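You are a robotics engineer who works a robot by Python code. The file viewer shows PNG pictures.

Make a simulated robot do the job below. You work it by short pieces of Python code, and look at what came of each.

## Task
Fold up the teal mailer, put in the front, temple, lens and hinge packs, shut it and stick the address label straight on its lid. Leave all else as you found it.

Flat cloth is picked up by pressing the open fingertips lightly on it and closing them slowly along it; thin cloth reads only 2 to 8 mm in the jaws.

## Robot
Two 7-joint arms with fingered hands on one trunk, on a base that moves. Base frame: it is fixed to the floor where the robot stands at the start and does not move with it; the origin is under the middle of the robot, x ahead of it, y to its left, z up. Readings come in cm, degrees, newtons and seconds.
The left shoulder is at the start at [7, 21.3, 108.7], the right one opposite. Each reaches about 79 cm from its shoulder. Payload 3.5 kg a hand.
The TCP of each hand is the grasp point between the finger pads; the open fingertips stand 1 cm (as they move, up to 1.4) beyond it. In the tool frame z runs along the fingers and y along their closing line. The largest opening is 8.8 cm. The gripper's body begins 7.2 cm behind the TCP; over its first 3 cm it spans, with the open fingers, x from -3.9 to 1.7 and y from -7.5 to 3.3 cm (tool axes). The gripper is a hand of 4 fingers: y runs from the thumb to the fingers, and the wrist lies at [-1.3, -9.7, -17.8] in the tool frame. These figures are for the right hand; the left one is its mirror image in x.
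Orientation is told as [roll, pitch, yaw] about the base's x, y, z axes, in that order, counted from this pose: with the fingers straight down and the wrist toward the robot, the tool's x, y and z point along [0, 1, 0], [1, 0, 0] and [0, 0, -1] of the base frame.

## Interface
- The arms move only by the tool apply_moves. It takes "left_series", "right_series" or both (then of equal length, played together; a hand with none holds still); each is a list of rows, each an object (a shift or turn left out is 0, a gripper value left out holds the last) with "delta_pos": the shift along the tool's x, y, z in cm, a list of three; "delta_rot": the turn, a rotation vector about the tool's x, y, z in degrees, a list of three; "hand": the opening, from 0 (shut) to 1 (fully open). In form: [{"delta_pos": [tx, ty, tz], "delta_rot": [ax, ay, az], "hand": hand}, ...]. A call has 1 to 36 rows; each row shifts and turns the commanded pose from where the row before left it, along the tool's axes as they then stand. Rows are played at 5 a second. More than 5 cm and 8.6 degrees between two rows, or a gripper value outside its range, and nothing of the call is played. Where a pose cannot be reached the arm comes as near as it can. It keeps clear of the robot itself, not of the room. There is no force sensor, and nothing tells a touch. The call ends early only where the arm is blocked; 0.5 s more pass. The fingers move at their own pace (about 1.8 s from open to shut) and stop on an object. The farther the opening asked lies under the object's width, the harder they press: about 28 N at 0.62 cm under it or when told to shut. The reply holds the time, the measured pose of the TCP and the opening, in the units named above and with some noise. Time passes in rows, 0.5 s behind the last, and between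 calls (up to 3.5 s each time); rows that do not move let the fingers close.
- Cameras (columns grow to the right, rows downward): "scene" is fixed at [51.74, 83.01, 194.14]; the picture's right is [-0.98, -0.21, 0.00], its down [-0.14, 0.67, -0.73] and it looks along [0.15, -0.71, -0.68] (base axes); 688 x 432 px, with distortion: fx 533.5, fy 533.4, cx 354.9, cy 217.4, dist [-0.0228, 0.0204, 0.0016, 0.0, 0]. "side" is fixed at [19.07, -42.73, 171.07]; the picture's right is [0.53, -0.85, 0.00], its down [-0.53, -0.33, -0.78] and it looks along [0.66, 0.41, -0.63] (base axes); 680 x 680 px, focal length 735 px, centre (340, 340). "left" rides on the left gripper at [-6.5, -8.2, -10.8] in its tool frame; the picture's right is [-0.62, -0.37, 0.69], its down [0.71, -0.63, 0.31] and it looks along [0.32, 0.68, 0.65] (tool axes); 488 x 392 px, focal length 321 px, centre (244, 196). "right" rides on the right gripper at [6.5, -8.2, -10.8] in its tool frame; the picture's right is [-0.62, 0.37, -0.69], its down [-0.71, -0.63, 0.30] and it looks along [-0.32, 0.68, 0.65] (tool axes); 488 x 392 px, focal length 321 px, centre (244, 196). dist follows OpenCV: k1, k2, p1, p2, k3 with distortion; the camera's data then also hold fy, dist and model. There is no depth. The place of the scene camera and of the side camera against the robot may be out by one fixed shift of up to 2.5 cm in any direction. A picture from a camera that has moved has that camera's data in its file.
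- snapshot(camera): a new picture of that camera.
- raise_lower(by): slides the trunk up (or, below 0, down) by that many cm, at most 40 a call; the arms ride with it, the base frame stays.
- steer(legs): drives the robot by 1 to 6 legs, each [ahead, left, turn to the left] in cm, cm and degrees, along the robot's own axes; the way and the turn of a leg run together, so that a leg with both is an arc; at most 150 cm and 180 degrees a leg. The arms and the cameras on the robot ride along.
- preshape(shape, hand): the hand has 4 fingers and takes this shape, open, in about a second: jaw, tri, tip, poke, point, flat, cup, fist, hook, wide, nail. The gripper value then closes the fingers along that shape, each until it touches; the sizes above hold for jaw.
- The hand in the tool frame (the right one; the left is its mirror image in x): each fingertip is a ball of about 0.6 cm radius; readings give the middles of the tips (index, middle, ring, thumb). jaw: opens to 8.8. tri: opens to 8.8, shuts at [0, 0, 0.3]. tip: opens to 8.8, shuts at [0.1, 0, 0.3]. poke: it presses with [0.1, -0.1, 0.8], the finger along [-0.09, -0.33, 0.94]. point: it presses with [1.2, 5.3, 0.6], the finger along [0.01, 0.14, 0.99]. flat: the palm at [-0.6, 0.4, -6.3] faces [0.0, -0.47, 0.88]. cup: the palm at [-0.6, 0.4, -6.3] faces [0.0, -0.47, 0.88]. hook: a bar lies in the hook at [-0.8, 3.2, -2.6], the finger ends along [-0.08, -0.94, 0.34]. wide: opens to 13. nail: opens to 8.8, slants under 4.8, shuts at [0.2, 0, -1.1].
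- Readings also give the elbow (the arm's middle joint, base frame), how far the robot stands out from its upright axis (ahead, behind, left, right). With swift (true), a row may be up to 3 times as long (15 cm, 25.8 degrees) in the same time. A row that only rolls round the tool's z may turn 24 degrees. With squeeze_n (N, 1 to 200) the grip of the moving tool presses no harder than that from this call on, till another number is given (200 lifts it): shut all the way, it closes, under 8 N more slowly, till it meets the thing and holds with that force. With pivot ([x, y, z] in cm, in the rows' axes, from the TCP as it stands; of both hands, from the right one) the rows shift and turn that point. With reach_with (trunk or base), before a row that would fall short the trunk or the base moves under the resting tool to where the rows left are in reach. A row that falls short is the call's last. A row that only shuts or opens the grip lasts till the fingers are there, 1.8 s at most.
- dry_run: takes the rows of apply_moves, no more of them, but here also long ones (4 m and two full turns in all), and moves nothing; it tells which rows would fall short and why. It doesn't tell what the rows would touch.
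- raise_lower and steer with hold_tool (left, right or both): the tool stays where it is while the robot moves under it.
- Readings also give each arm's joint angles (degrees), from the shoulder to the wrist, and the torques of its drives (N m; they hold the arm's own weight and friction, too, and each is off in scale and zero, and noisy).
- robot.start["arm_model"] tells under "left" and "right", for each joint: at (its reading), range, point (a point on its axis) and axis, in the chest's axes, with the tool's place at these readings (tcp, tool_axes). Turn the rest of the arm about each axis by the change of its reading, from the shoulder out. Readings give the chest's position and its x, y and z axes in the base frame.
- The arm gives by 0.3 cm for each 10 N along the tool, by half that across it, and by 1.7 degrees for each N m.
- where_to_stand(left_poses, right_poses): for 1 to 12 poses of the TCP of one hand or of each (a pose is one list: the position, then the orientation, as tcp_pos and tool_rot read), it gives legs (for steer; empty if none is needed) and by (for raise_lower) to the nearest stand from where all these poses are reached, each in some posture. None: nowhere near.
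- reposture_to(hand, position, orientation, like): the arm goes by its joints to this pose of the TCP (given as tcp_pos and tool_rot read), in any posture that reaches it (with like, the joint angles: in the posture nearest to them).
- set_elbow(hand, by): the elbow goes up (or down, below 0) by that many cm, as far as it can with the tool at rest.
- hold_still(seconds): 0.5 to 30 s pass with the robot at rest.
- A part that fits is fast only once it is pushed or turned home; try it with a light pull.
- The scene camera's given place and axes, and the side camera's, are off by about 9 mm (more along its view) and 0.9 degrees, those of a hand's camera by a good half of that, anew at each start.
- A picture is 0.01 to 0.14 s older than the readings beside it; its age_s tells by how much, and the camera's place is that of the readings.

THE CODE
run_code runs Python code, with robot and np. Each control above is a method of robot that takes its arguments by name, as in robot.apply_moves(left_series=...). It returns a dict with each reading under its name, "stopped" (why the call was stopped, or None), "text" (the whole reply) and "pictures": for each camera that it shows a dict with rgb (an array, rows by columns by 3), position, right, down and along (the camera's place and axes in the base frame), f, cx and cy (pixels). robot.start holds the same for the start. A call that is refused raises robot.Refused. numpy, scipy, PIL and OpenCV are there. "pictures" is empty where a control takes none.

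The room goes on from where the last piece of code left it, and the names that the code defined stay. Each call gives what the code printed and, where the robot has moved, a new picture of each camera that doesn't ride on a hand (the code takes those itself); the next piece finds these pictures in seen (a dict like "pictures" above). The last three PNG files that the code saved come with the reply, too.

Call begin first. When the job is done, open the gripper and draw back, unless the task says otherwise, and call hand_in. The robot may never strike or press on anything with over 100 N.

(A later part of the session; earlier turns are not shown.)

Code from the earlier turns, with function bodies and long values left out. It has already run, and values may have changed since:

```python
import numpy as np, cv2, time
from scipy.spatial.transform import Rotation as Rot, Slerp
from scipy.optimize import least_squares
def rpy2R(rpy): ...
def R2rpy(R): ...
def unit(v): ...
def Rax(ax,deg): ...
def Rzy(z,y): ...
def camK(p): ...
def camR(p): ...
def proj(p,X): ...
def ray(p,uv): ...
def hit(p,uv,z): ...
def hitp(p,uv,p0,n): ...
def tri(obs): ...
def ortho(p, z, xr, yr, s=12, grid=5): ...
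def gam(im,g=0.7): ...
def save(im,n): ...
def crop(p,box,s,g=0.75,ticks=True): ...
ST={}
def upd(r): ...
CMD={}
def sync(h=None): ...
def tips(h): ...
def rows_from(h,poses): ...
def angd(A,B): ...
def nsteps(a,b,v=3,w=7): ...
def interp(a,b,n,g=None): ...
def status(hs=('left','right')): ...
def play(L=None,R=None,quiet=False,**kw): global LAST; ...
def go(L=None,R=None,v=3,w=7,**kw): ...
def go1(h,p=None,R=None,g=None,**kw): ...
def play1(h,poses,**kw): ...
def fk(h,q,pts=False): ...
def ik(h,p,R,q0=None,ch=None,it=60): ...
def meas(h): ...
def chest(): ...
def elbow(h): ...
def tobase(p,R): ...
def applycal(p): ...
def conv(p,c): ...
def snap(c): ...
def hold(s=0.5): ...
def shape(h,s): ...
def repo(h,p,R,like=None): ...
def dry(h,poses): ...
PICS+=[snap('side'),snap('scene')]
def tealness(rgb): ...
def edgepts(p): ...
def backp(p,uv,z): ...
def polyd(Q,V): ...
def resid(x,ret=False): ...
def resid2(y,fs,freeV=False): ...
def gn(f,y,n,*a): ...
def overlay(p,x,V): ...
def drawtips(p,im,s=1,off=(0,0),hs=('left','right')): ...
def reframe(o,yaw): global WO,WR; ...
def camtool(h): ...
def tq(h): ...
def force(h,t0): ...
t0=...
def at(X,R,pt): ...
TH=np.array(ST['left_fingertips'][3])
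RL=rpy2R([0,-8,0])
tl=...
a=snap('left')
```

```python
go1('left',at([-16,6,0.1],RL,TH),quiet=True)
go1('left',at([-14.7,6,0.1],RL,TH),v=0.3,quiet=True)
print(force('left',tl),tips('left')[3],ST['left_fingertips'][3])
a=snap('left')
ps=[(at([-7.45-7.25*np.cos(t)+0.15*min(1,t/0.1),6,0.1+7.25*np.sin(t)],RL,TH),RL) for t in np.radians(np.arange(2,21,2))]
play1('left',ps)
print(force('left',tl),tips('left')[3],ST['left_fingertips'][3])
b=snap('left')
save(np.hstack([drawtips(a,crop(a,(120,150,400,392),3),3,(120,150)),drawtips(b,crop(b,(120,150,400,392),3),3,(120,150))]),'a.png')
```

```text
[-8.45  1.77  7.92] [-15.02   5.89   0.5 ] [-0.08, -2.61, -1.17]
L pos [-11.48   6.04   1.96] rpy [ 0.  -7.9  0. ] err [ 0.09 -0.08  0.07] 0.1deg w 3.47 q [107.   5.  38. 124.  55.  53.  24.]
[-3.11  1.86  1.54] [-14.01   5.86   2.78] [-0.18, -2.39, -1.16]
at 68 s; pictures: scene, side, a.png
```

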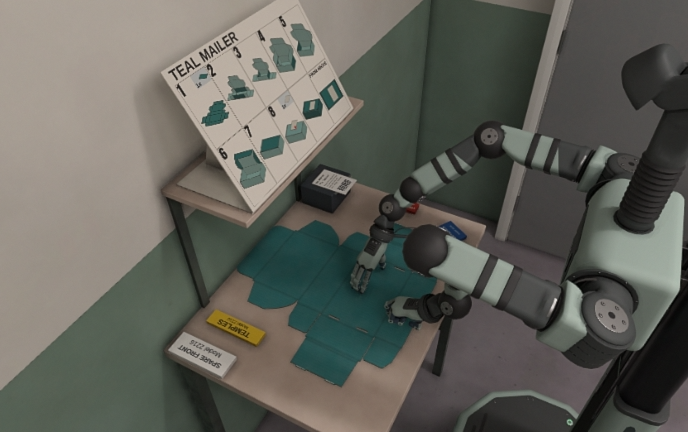

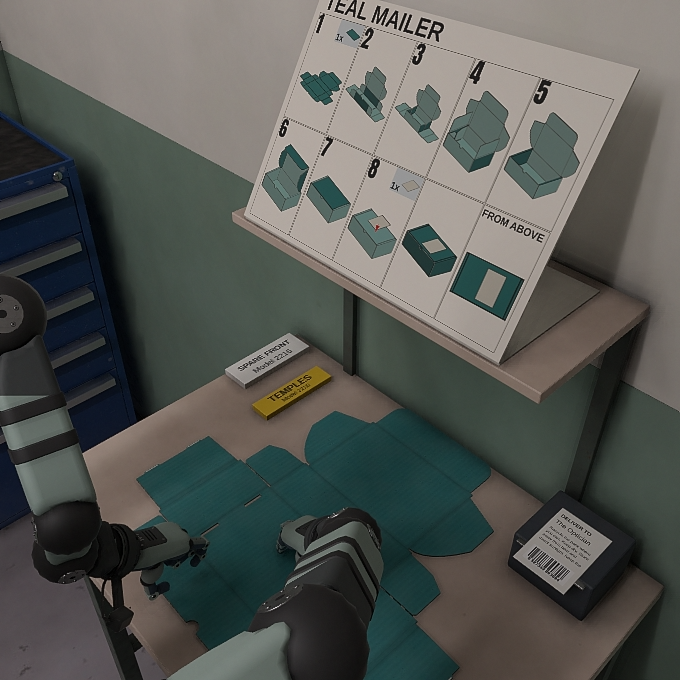

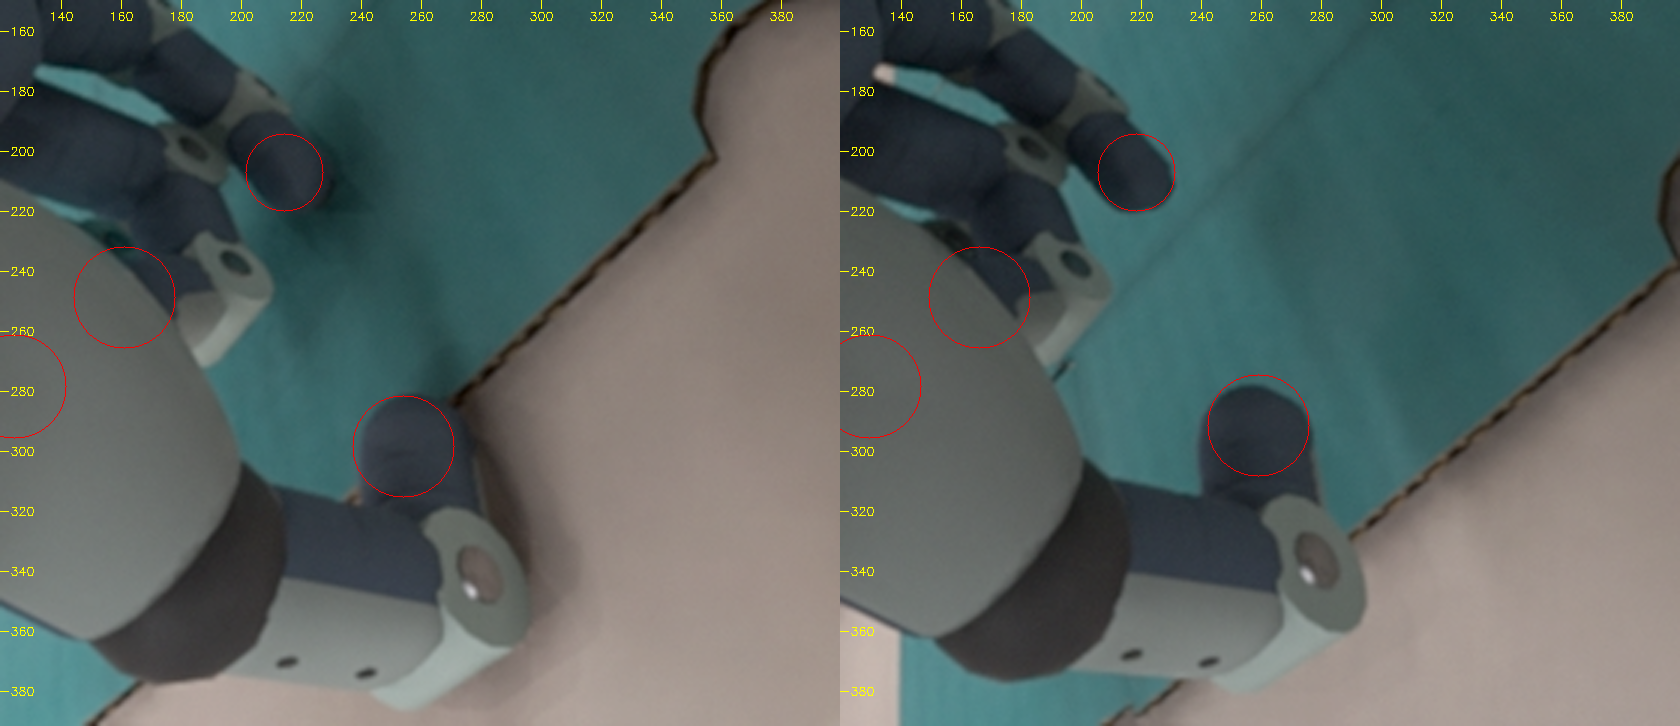

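```python
lib4=r'''
def hinge(p,ax,deg):
    T=np.eye(4); R=Rax(ax,deg); T[:3,:3]=R; T[:3,3]=np.array(p,float)-R@np.array(p,float); return T
BX=dict(x=0,y=0,z=0,yaw=0,pitch=0,roll=0,F=0,B=0,LID=0,TK=0,FL=0,FR=0,BL=0,BR=0,SL=0,SR=0,IL=0,IR=0,WL=0,WR=0)
def panels(b=None):
    b=b or BX; T=np.eye(4); T[:3,:3]=Rot.from_euler('xyz',[b['roll'],b['pitch'],b['yaw']],degrees=True).as_matrix(); T[:3,3]=[b['x'],b['y'],b['z']-0.12]
    P={}
    def add(n,T,pts): P[n]=(T,np.c_[np.array(pts,float),np.zeros(len(pts))]@T[:3,:3].T+T[:3,3])
    add('base',T,[(-7.45,-11.85),(7.45,-11.85),(7.45,11.85),(-7.45,11.85)])
    TF=T@hinge([-7.45,0,0],[0,1,0],b['F']); add('F',TF,[(-7.45,-11.6),(-7.45,11.6),(-14.65,11.6),(-14.65,1.05),(-13.9,0.75),(-13.6,0),(-13.9,-0.75),(-14.65,-1.05),(-14.65,-11.6)])
    TB=T@hinge([7.45,0,0],[0,-1,0],b['B']); add('B',TB,[(7.45,-11.6),(7.45,11.6),(14.7,11.6),(14.7,-11.6)])
    TL=TB@hinge([14.7,0,0],[0,-1,0],b['LID']); add('LID',TL,[(14.7,-10.8),(14.7,10.8),(29.2,10.8),(29.2,-10.8)])
    TT=TL@hinge([29.2,0,0],[0,-1,0],b['TK']); add('TK',TT,[(29.2,10.27),(34.28,10.25),(35.4,9.5),(35.93,8.55),(35.93,-8.55),(35.4,-9.5),(34.28,-10.25),(29.2,-10.27)])
    for s,k in((1,'L'),(-1,'R')):
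        m=np.array([1,s]); ear=np.array([(7.6,11.6),(7.66,18.25),(7.99,18.52),(12.92,18.52),(14.2,15.86),(14.5,11.6)])
        add('F'+k,TF@hinge([0,11.6*s,0],[s,0,0],b['F'+k]),ear*m*[-1,1]); add('B'+k,TB@hinge([0,11.6*s,0],[s,0,0],b['B'+k]),ear*m)
        TS=T@hinge([0,11.85*s,0],[s,0,0],b['S'+k]); add('S'+k,TS,np.array([(-7.48,11.85),(7.48,11.85),(7.48,19.25),(-7.48,19.25)])*m)
        TI=TS@hinge([0,19.25*s,0],[s,0,0],b['I'+k]/2)@hinge([0,19.95*s,0],[s,0,0],b['I'+k]/2); add('I'+k,TI,np.array([(-7.13,19.95),(7.13,19.95),(6.87,26.94),(-6.87,26.94)])*m)
        add('W'+k,TL@hinge([0,10.8*s,0],[s,0,0],b['W'+k]),np.array([(14.75,10.8),(15.12,12.05),(16.84,14.33),(20.95,17.1),(26.31,17.1),(28.57,10.8)])*m)
    return P
def wire(p,im,s=1,off=(0,0),b=None,col=(255,60,0),only=None):
    for n,(T,Q) in panels(b).items():
        if only and n not in only: continue
        for i in range(len(Q)):
            A,B=Q[i],Q[(i+1)%len(Q)]; za=(A-p['position'])@p['along']; zb=(B-p['position'])@p['along']
            if max(za,zb)<2: continue
            if za<2: A=A+(B-A)*(2-za)/(zb-za)
            if zb<2: B=B+(A-B)*(2-zb)/(za-zb)
            uv=((proj(p,[A,B])-off+0.5)*s*4).round().astype(int)
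            cv2.line(im,tuple(map(int,uv[0])),tuple(map(int,uv[1])),col,1,cv2.LINE_AA,2)
    return im
BOXES={'side':(60,330,600,680),'scene':(200,140,500,400),'left':(0,0,488,392),'right':(0,0,488,392)}
SC={'side':1.75,'scene':3,'left':1.9,'right':1.9}
PV={}
def view(cams=('side','scene','left','right'),new=True,w=True,fn='a.png',only=None):
    ims=[]
    for c in cams:
        if new: PV[c]=snap(c)
        p=PV[c]; bx=BOXES[c]; im=crop(p,bx,SC[c],0.65)
        if w: wire(p,im,SC[c],bx[:2],only=only)
        ims.append(im)
    W=max(i.shape[1] for i in ims); rows=[]
    for k in range(0,len(ims),2):
        r=ims[k:k+2]; H=max(i.shape[0] for i in r); R=np.zeros((H,W*min(2,len(ims)),3),np.uint8)
        for j,i in enumerate(r): R[:i.shape[0],j*W:j*W+i.shape[1]]=i
        rows.append(R)
    save(np.vstack(rows),fn)
def setb(**k): BX.update(k)
'''
open('lib4.py','w').write(lib4); exec(lib4)
go1('left',[-12,12,8],rpy2R([0,0,0]))
save(np.hstack([gam(ortho(PICS[3],-0.2,(-25,42),(-48,45),10)),gam(ortho(PICS[2],-0.2,(-25,42),(-48,45),10))]),'b.png')
view()
```

```text
L pos [-11.78  11.86   7.91] rpy [0. 0. 0.] err [ 0.22 -0.14 -0.09] 0.0deg w 3.47 q [123.  24.  36. 132.  43.  37.   2.]
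at 69 s; pictures: scene, side, b.png, a.png
```

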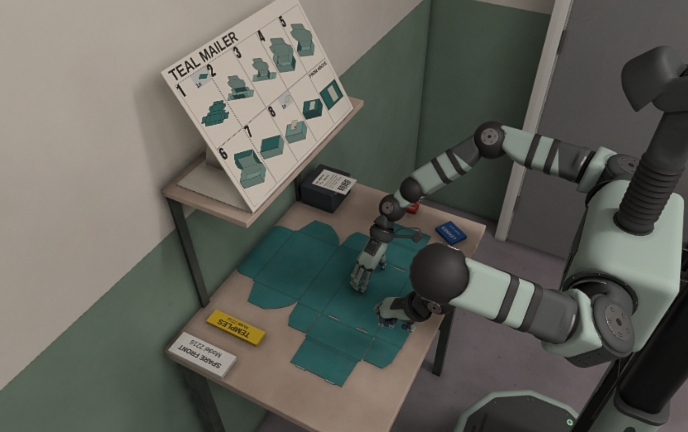

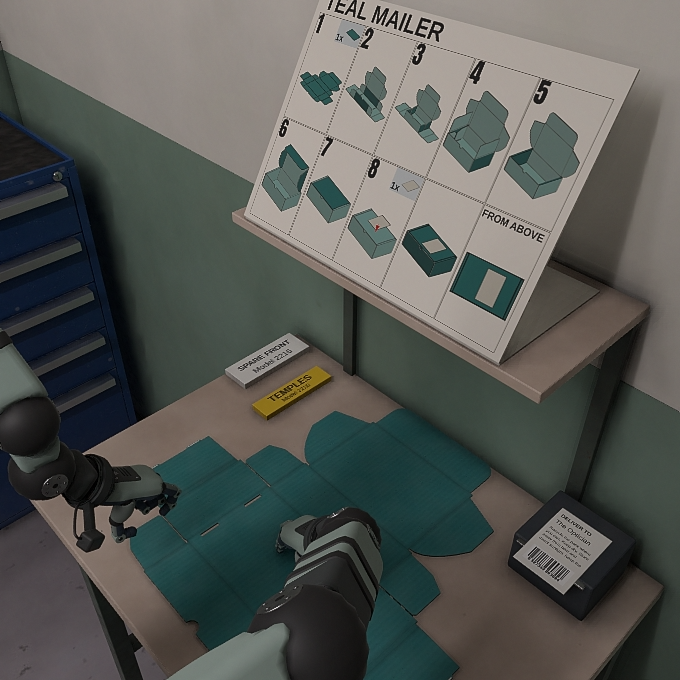

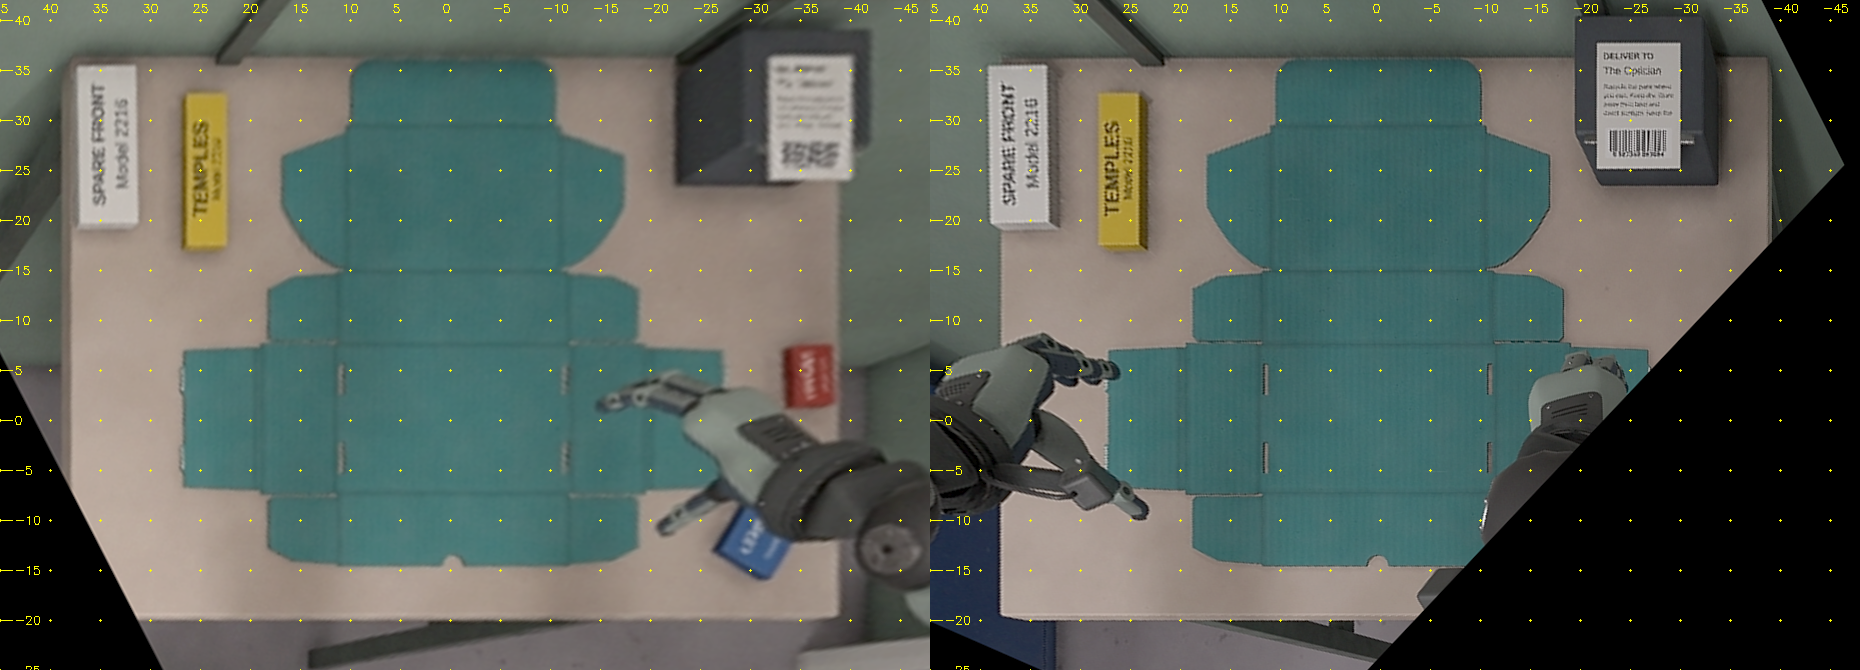

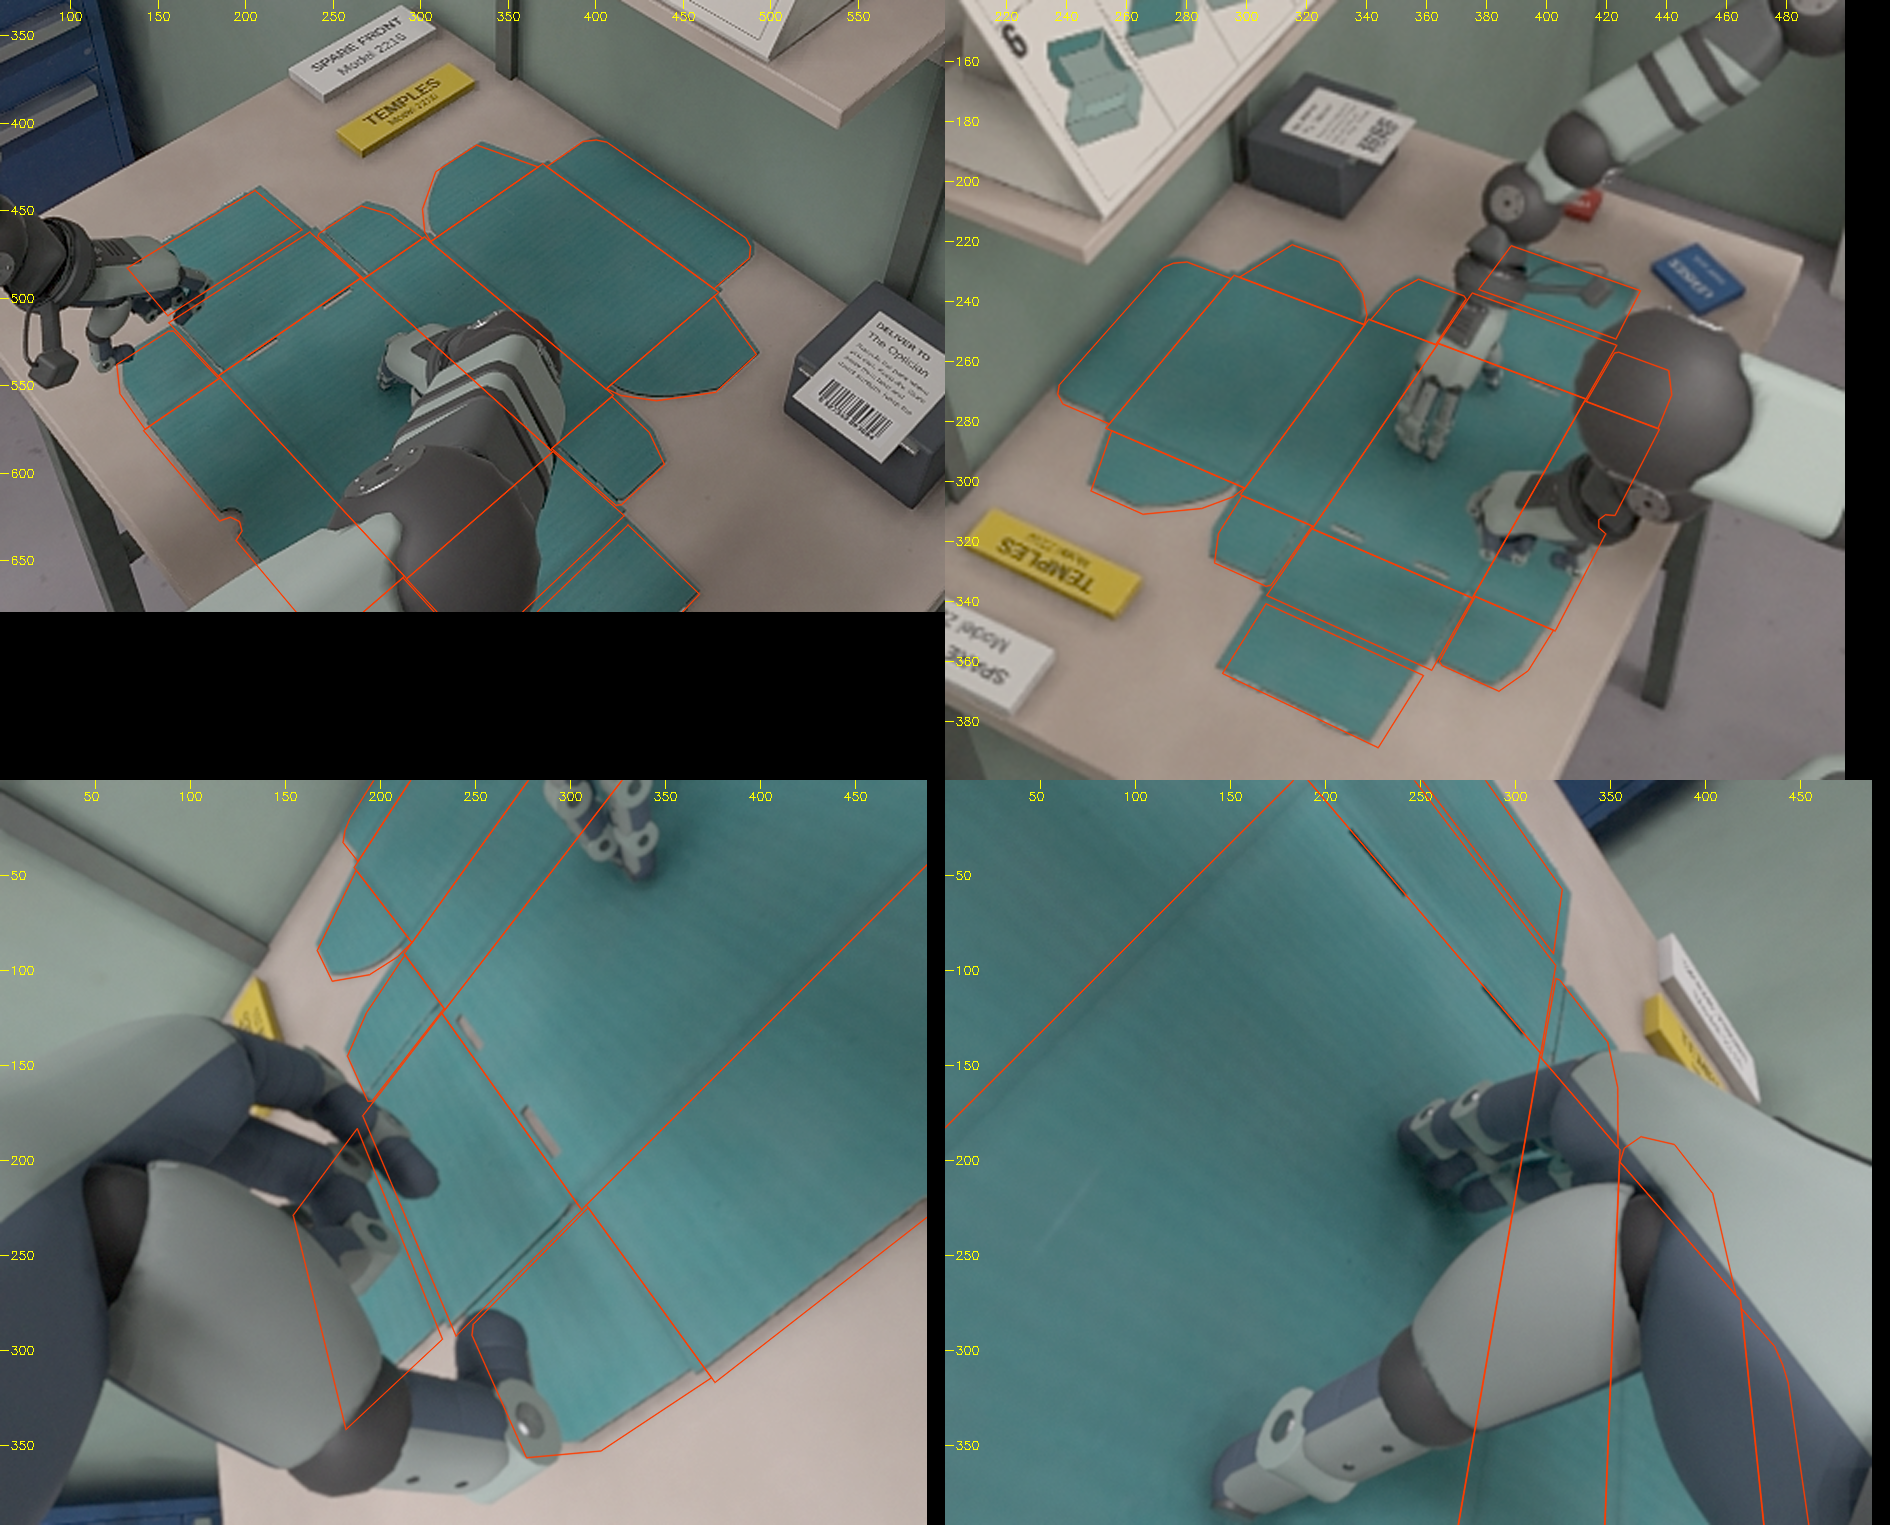

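```python
go1('left',[-14,20,12],rpy2R([0,0,0]),quiet=True)
go1('right',[1,-4,0.6],quiet=True)
go1('right',[-1,-1.5,0.6],v=0.6)
go1('right',[-8,-1.5,0.6],v=0.7)
setb(x=-8.7,y=2.5,yaw=-0.7); view()
```

```text
R pos [-0.83 -1.7   0.89] rpy [-0.4 -0.6 79.8] err [ 0.17 -0.2   0.29] 0.7deg w 8.77 q [ 96.   8.  42.  71.   6. -21. -86.]
R pos [-7.68 -1.37  0.95] rpy [-0.3 -0.5 79.8] err [0.32 0.13 0.35] 0.6deg w 8.69 q [ 99.  13.  44.  91.   8.  -7. -86.]
at 75 s; pictures: scene, side, a.png
```

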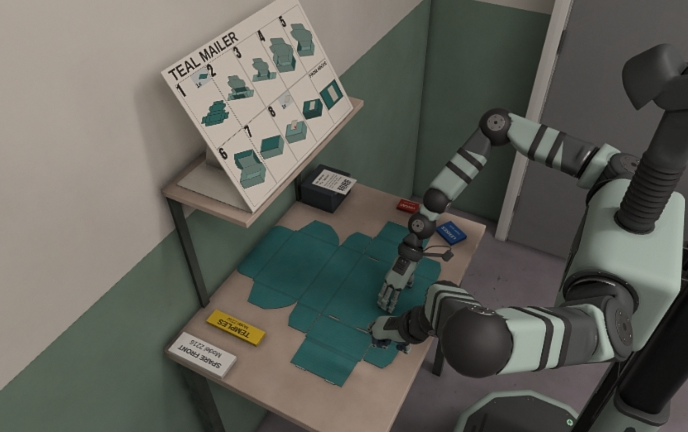

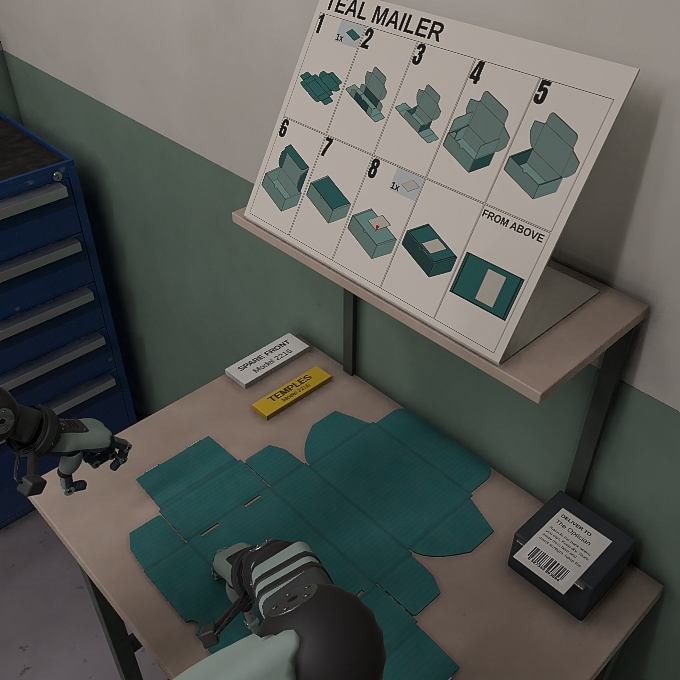

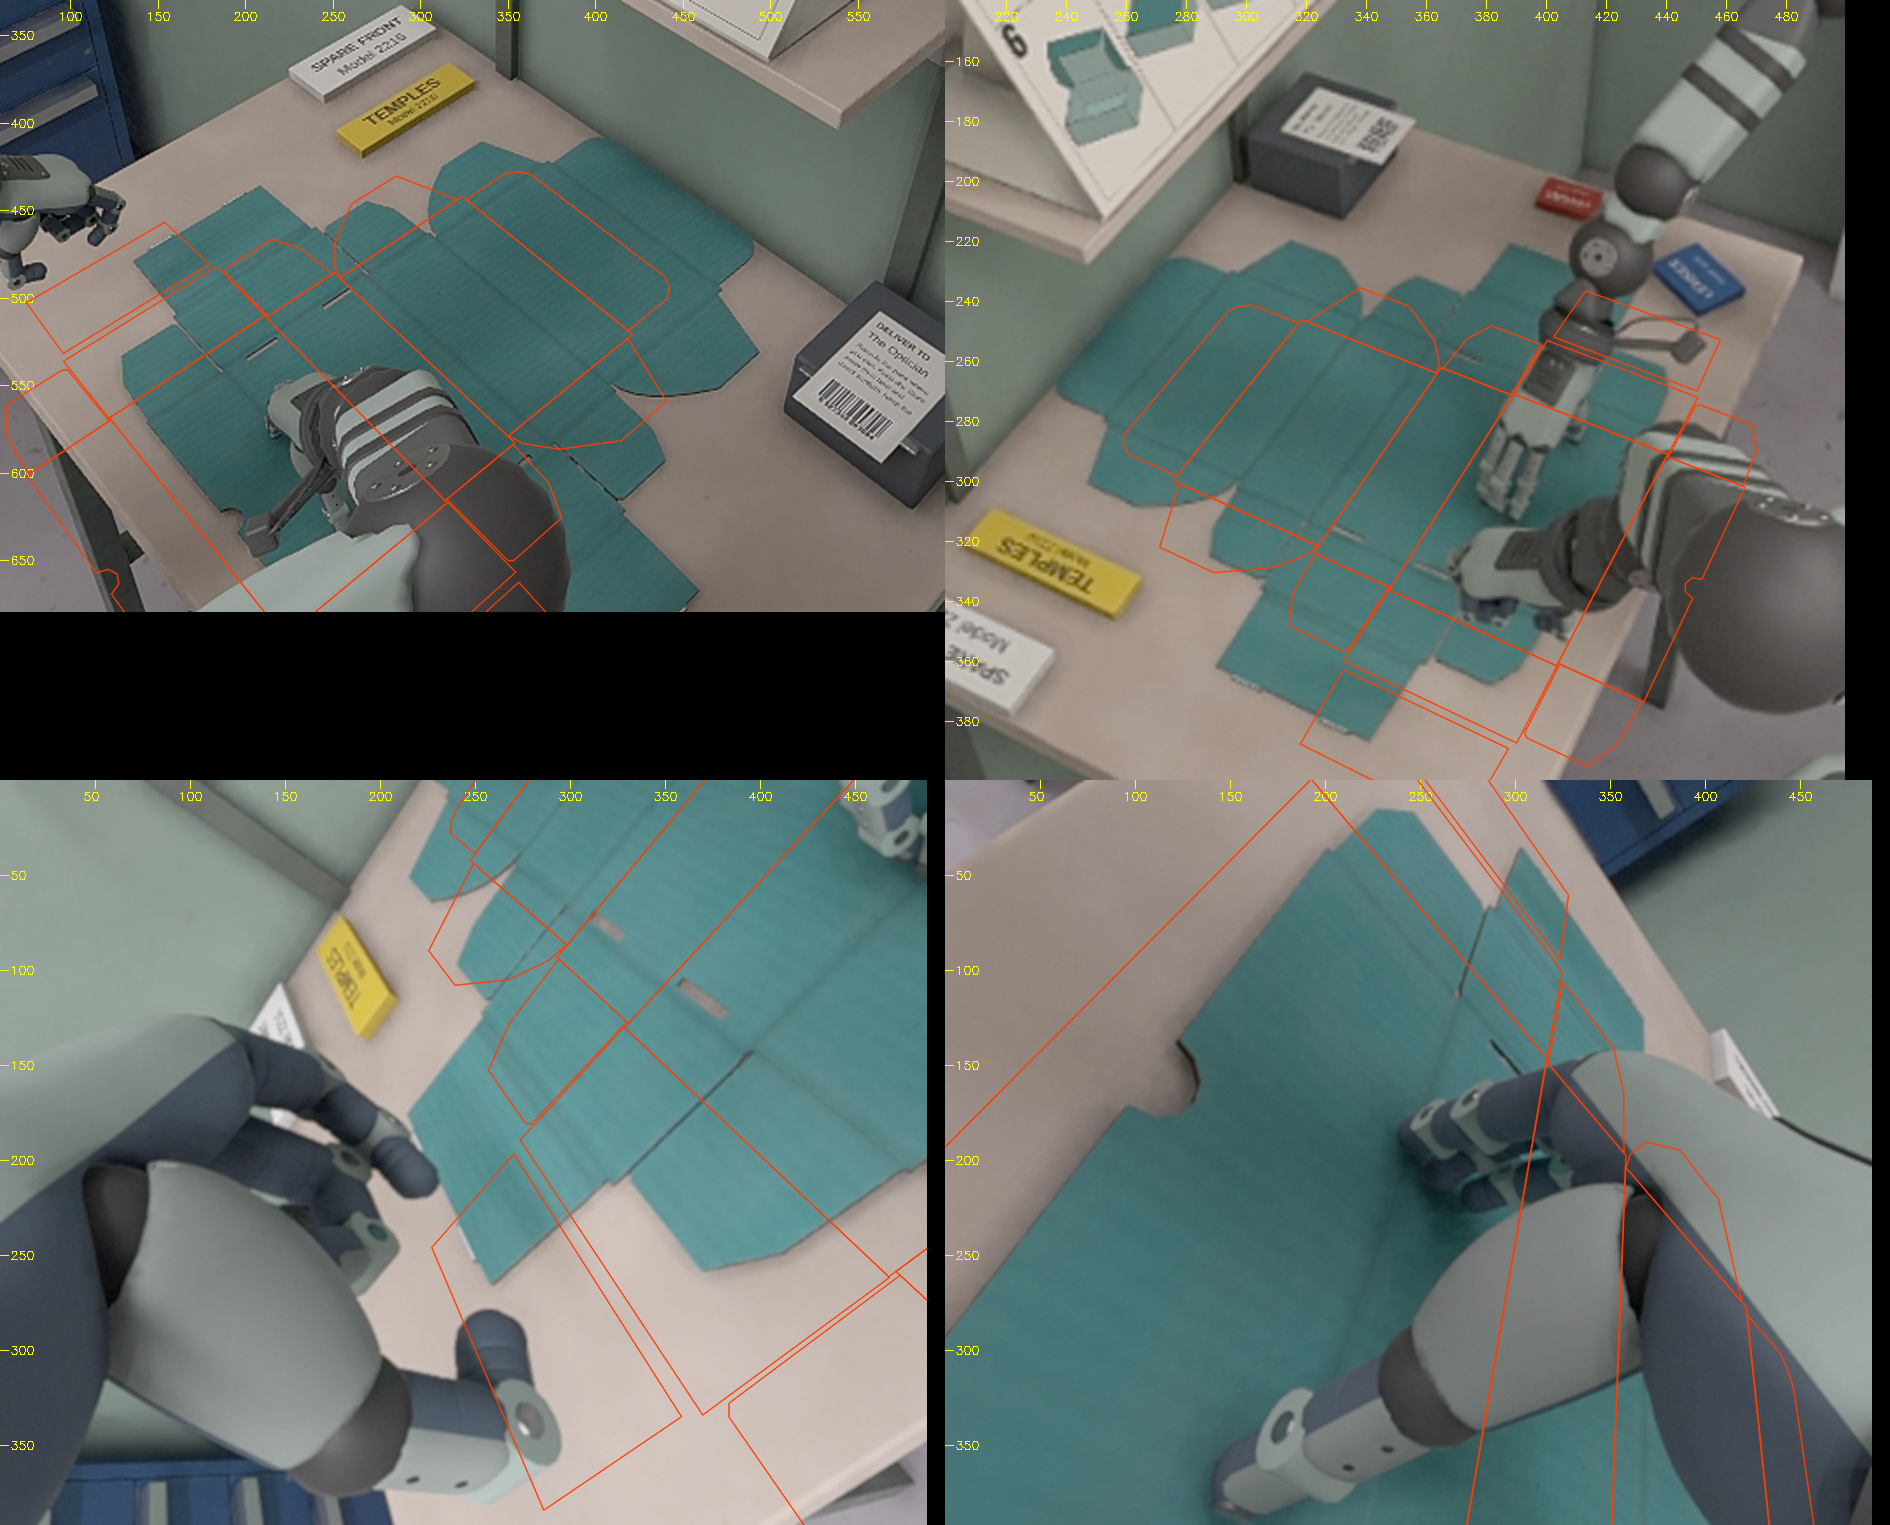

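```python
setb(x=0.3,y=0,yaw=-0.8)
go1('right',[-6,-10,8],rpy2R([0,0,45]),quiet=True)
shape('right','flat'); shape('left','flat'); hold(0.5)
print(ST['right_fingertips'],ST['left_fingertips'])
def mir(v): return np.array(v,float)*[-1,1,1]
FM=np.array(ST['right_fingertips'][1])
Rr=rpy2R([0,5,35]); Rl=rpy2R([0,5,-35])
go(L=(at([3,7,2.5],Rl,mir(FM)),Rl),R=(at([3,-7,2.5],Rr,FM),Rr))
t0=tq('right'); tl=tq('left')
for z in [1.0,0.6,0.3,0.0]:
    go(L=(at([3,7,z],Rl,mir(FM)),Rl),R=(at([3,-7,z],Rr,FM),Rr),quiet=True)
    print(z,force('left',tl),force('right',t0),tips('left')[:,2],tips('right')[:,2])
```

```text
[[1.07, 7.93, -1.93], [-0.92, 8.88, -1.71], [-2.72, 8.16, -1.97], [3.43, 4.8, -4.04]] [[-1.02, 8.11, -2.1], [0.91, 8.86, -1.64], [2.64, 8.02, -1.85], [-3.39, 4.73, -3.91]]
L pos [-4.83 11.27  1.76] rpy [ -0.1   5.  -34.9] err [ 0.06 -0.14  0.19] 0.1deg w 8.06 q [110.  31.  32. 104.  13.  10. -59.]
R pos [ -4.71 -11.53   1.44] rpy [-0.2  4.7 35.1] err [ 0.18 -0.12 -0.13] 0.4deg w 0.0 q [105.  23.  44. 103.  24.  17. -51.]
1.0 [0.   0.19 1.05] [-0.68 -0.01  0.62] [1.36 0.83 1.07 3.54] [1.37 1.08 1.4  3.72]
0.6 [ 1.04 -1.08  1.94] [-0.16 -0.32  0.35] [0.99 0.54 0.67 3.15] [1.05 0.76 1.08 3.4 ]
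0.3 [ 0.76 -0.7   3.74] [0.21 0.2  2.11] [1.   0.52 0.68 3.14] [0.95 0.65 0.97 3.3 ]
0.0 [1.43 0.14 4.32] [-2.36 -1.92  6.88] [0.71 0.41 0.48 2.83] [0.64 0.38 0.68 2.96]
at 85 s; pictures: scene, side
```

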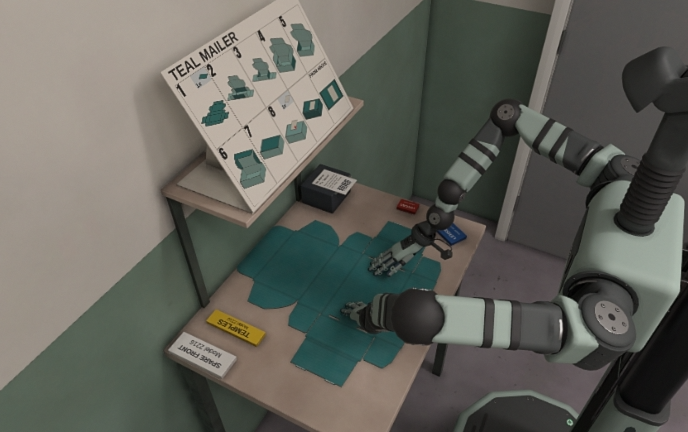

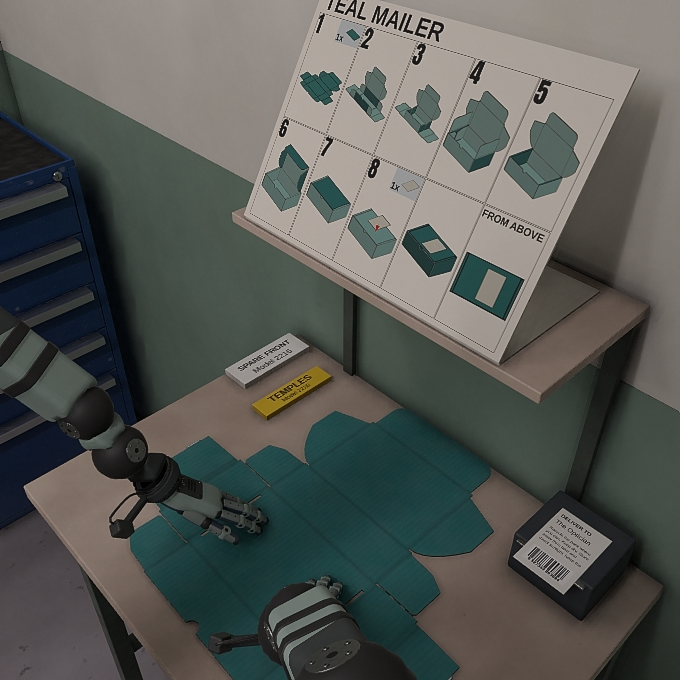

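```python
def shift(d,hs=('left','right'),v=0.7,**kw):
    return go(**{h[0].upper():(CMD[h][0]+np.array(d,float),None) for h in hs},v=v,**kw)
shift([-2,2.7,0]); shift([-7.3,0,0])
setb(x=-9,y=2.7,z=-0.1); view()
```

```text
L pos [-6.94 13.78 -0.69] rpy [ -0.1   4.2 -34.9] err [-0.04 -0.32  0.24] 0.8deg w 8.06 q [108.  36.  29. 106.   9.  13. -66.]
R pos [-6.82 -8.72 -0.56] rpy [-0.3  4.1 34.9] err [ 0.08 -0.01  0.37] 1.0deg w 0.0 q [101.  19.  44. 104.  24.  23. -48.]
L pos [-14.    14.13  -0.63] rpy [  0.3   3.8 -34.9] err [0.2  0.03 0.3 ] 1.2deg w 8.06 q [110.  42.  26. 121.   7.  25. -71.]
R pos [-13.82  -8.78  -0.75] rpy [-0.3  4.  34.9] err [ 0.38 -0.07  0.18] 1.0deg w 0.0 q [101.  20.  44. 118.  26.  36. -42.]
at 89 s; pictures: scene, side, a.png
```

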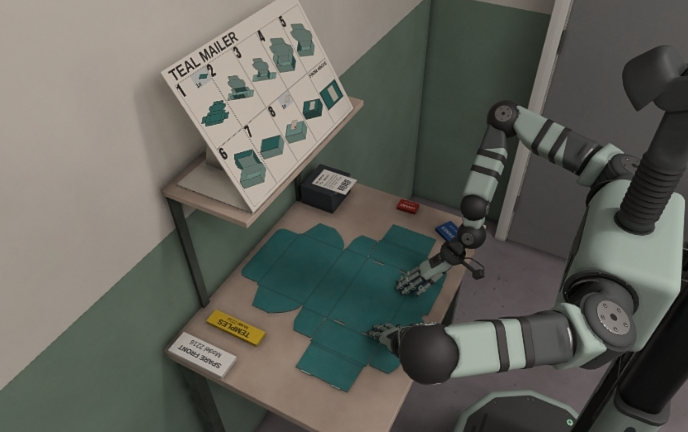

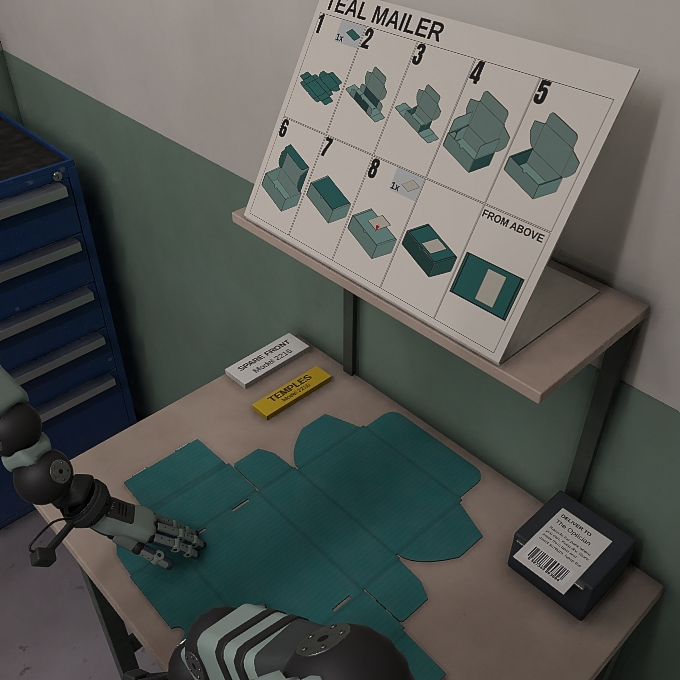

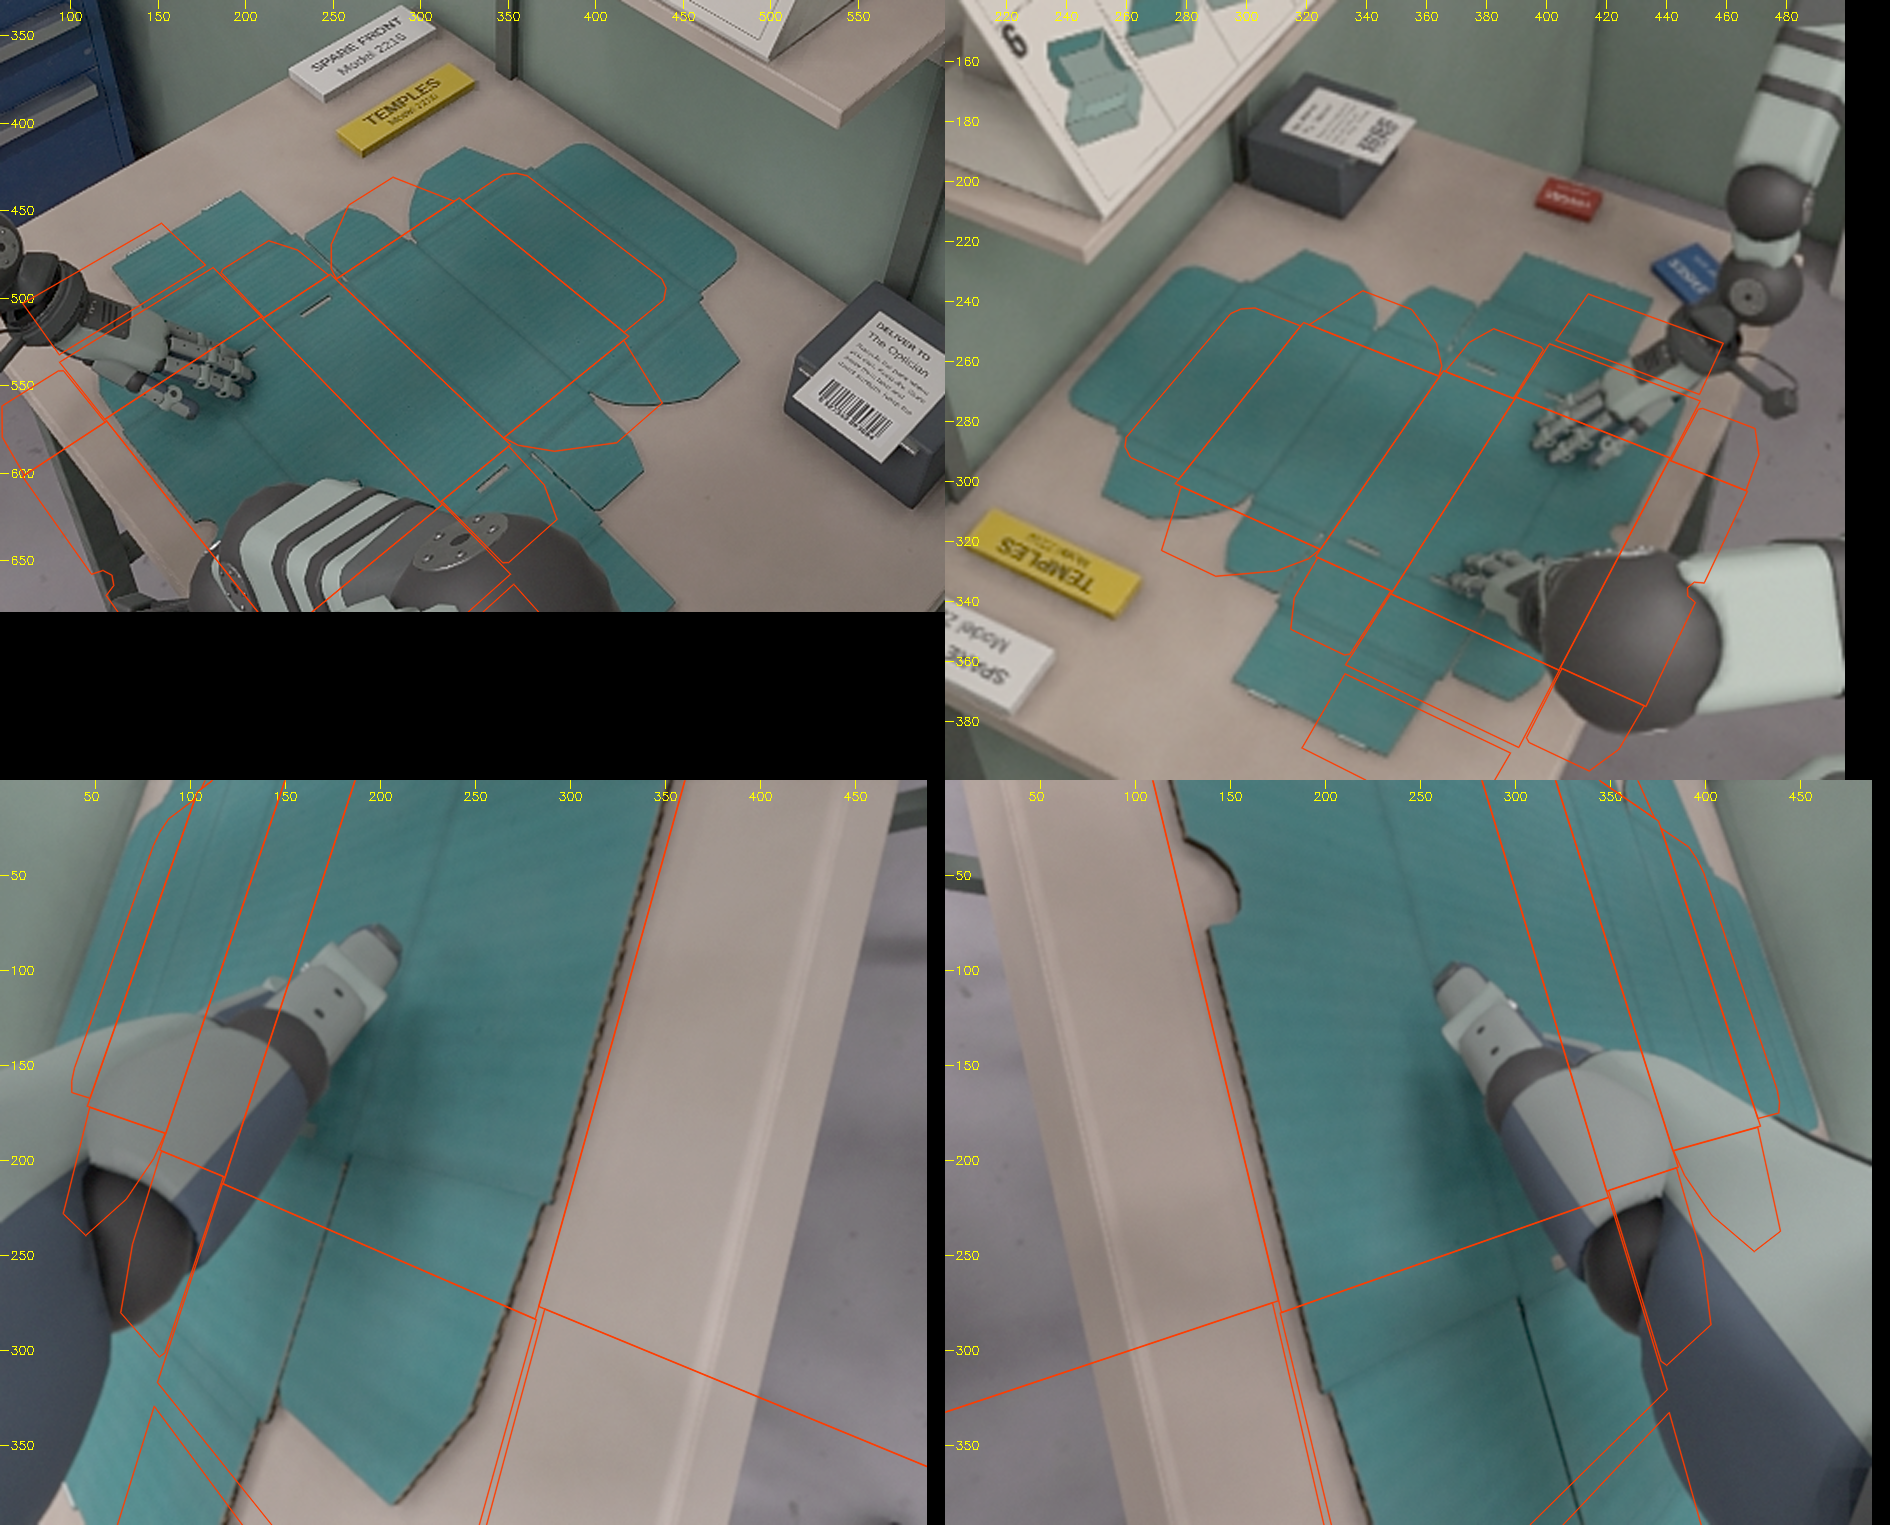

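```python
lib5=r'''
def segs(b,only=None):
    A=[];B=[]
    for n,(T,Q) in panels(b).items():
        if only and n not in only: continue
        A.append(Q);B.append(np.roll(Q,-1,0))
    return np.vstack(A),np.vstack(B)
def segdist(E,a,b):
    AB=b-a; t=np.clip(((E[:,None]-a)*AB).sum(2)/((AB*AB).sum(1)+1e-9),0,1)
    D=E[:,None]-(a+t[...,None]*AB); d=np.linalg.norm(D,axis=2); i=d.argmin(1); k=np.arange(len(E))
    return d[k,i]*np.sign(AB[i,0]*D[k,i,1]-AB[i,1]*D[k,i,0])
def fitbox(free,cams=('side','scene'),pts=(),lines=(),fss=(12,4,1.5),only=None):
    E={c:edgepts(PV[c]) for c in cams}; E={c:e for c,e in E.items() if len(e)>5}
    y0=np.array([BX[k] for k in free],float)
    def f(y,fs):
        b=dict(BX); b.update(zip(free,y)); out=[(y-y0)*0.02]
        A,B=segs(b,only)
        for c,e in E.items():
            p=PV[c]; ok=((A-p['position'])@p['along']>2)&((B-p['position'])@p['along']>2)
            d=segdist(e,proj(p,A[ok]),proj(p,B[ok]))*(0.4 if c in('left','right') else 1)
            out.append(np.sign(d)*fs*np.sqrt(np.log1p((d/fs)**2))*0.3)
        P=panels(b)
        for c,uv,n,i in pts: out.append((proj(PV[c],P[n][1][i])[0]-uv)*(0.5 if c in('left','right') else 1))
        for c,uv,n,i,j in lines:
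            a,bb=proj(PV[c],P[n][1][[i,j]]); d=unit(bb-a); out.append([(d[0]*(uv[1]-a[1])-d[1]*(uv[0]-a[0]))*(0.5 if c in('left','right') else 1)])
        return np.concatenate(out)
    y=y0.copy()
    for fs in fss: y=least_squares(f,y,args=(fs,),max_nfev=25,diff_step=None,x_scale=[1 if k in 'xyz' else 5 for k in free]).x
    BX.update({k:round(float(v),2) for k,v in zip(free,y)}); print({k:BX[k] for k in free},'rms',np.sqrt(np.mean(f(y,fss[-1])**2)).round(2))
def bp(v):
    T=panels()['base'][0]; return T[:3,:3]@np.array(v,float)+T[:3,3]
def bR(rpy): return Rax([0,0,1],BX['yaw'])@rpy2R(rpy)
'''
open('lib5.py','w').write(lib5); exec(lib5)
setb(x=-1.5,y=1,z=-0.05)
fitbox(['x','y','yaw'],('side','scene','left','right'))
go(L=([-6,20,7],rpy2R([0,-10,-30])),R=([-6,-18,7],rpy2R([0,-10,30])))
shape('left','tip'); shape('right','tip'); go(L=(None,None,1),R=(None,None,1)); hold(0.5); print(ST['right_fingertips'],ST['left_fingertips'])
view(); fitbox(['x','y','yaw'],('side','scene','left','right')); view(new=False)
```

```text
{'x': -1.36, 'y': 0.74, 'yaw': -0.65} rms 0.53
L pos [-6.   19.97  6.76] rpy [ -0.1 -10.1 -30.2] err [ 0.   -0.03 -0.24] 0.3deg w 8.06 q [122.  56.  22. 115.   0.  13. -78.]
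R pos [ -5.61 -18.09   7.15] rpy [ -0.3 -10.   30. ] err [ 0.39 -0.09  0.15] 0.3deg w 0.0 q [112.  46.  38. 121.  10.  30. -65.]
L pos [-6.   19.98  6.74] rpy [ -0.1 -10.1 -30.2] err [-0.   -0.02 -0.26] 0.3deg w 8.26 q [122.  56.  22. 115.   0.  13. -78.]
R pos [ -5.6  -18.09   7.13] rpy [ -0.3 -10.   30. ] err [ 0.4  -0.09  0.13] 0.3deg w 8.23 q [112.  46.  38. 121.  10.  30. -65.]
[[-0.02, 4.88, 0.27], [-0.83, -0.27, -3.98], [-2.11, -0.62, -4.74], [0.03, -5.07, 0.16]] [[-0.01, 5.0, 0.15], [0.68, -0.29, -3.95], [2.11, -0.63, -4.64], [-0.07, -4.96, 0.11]]
{'x': -1.33, 'y': 0.61, 'yaw': -0.54} rms 0.49
at 94 s; pictures: scene, side, a.png
```

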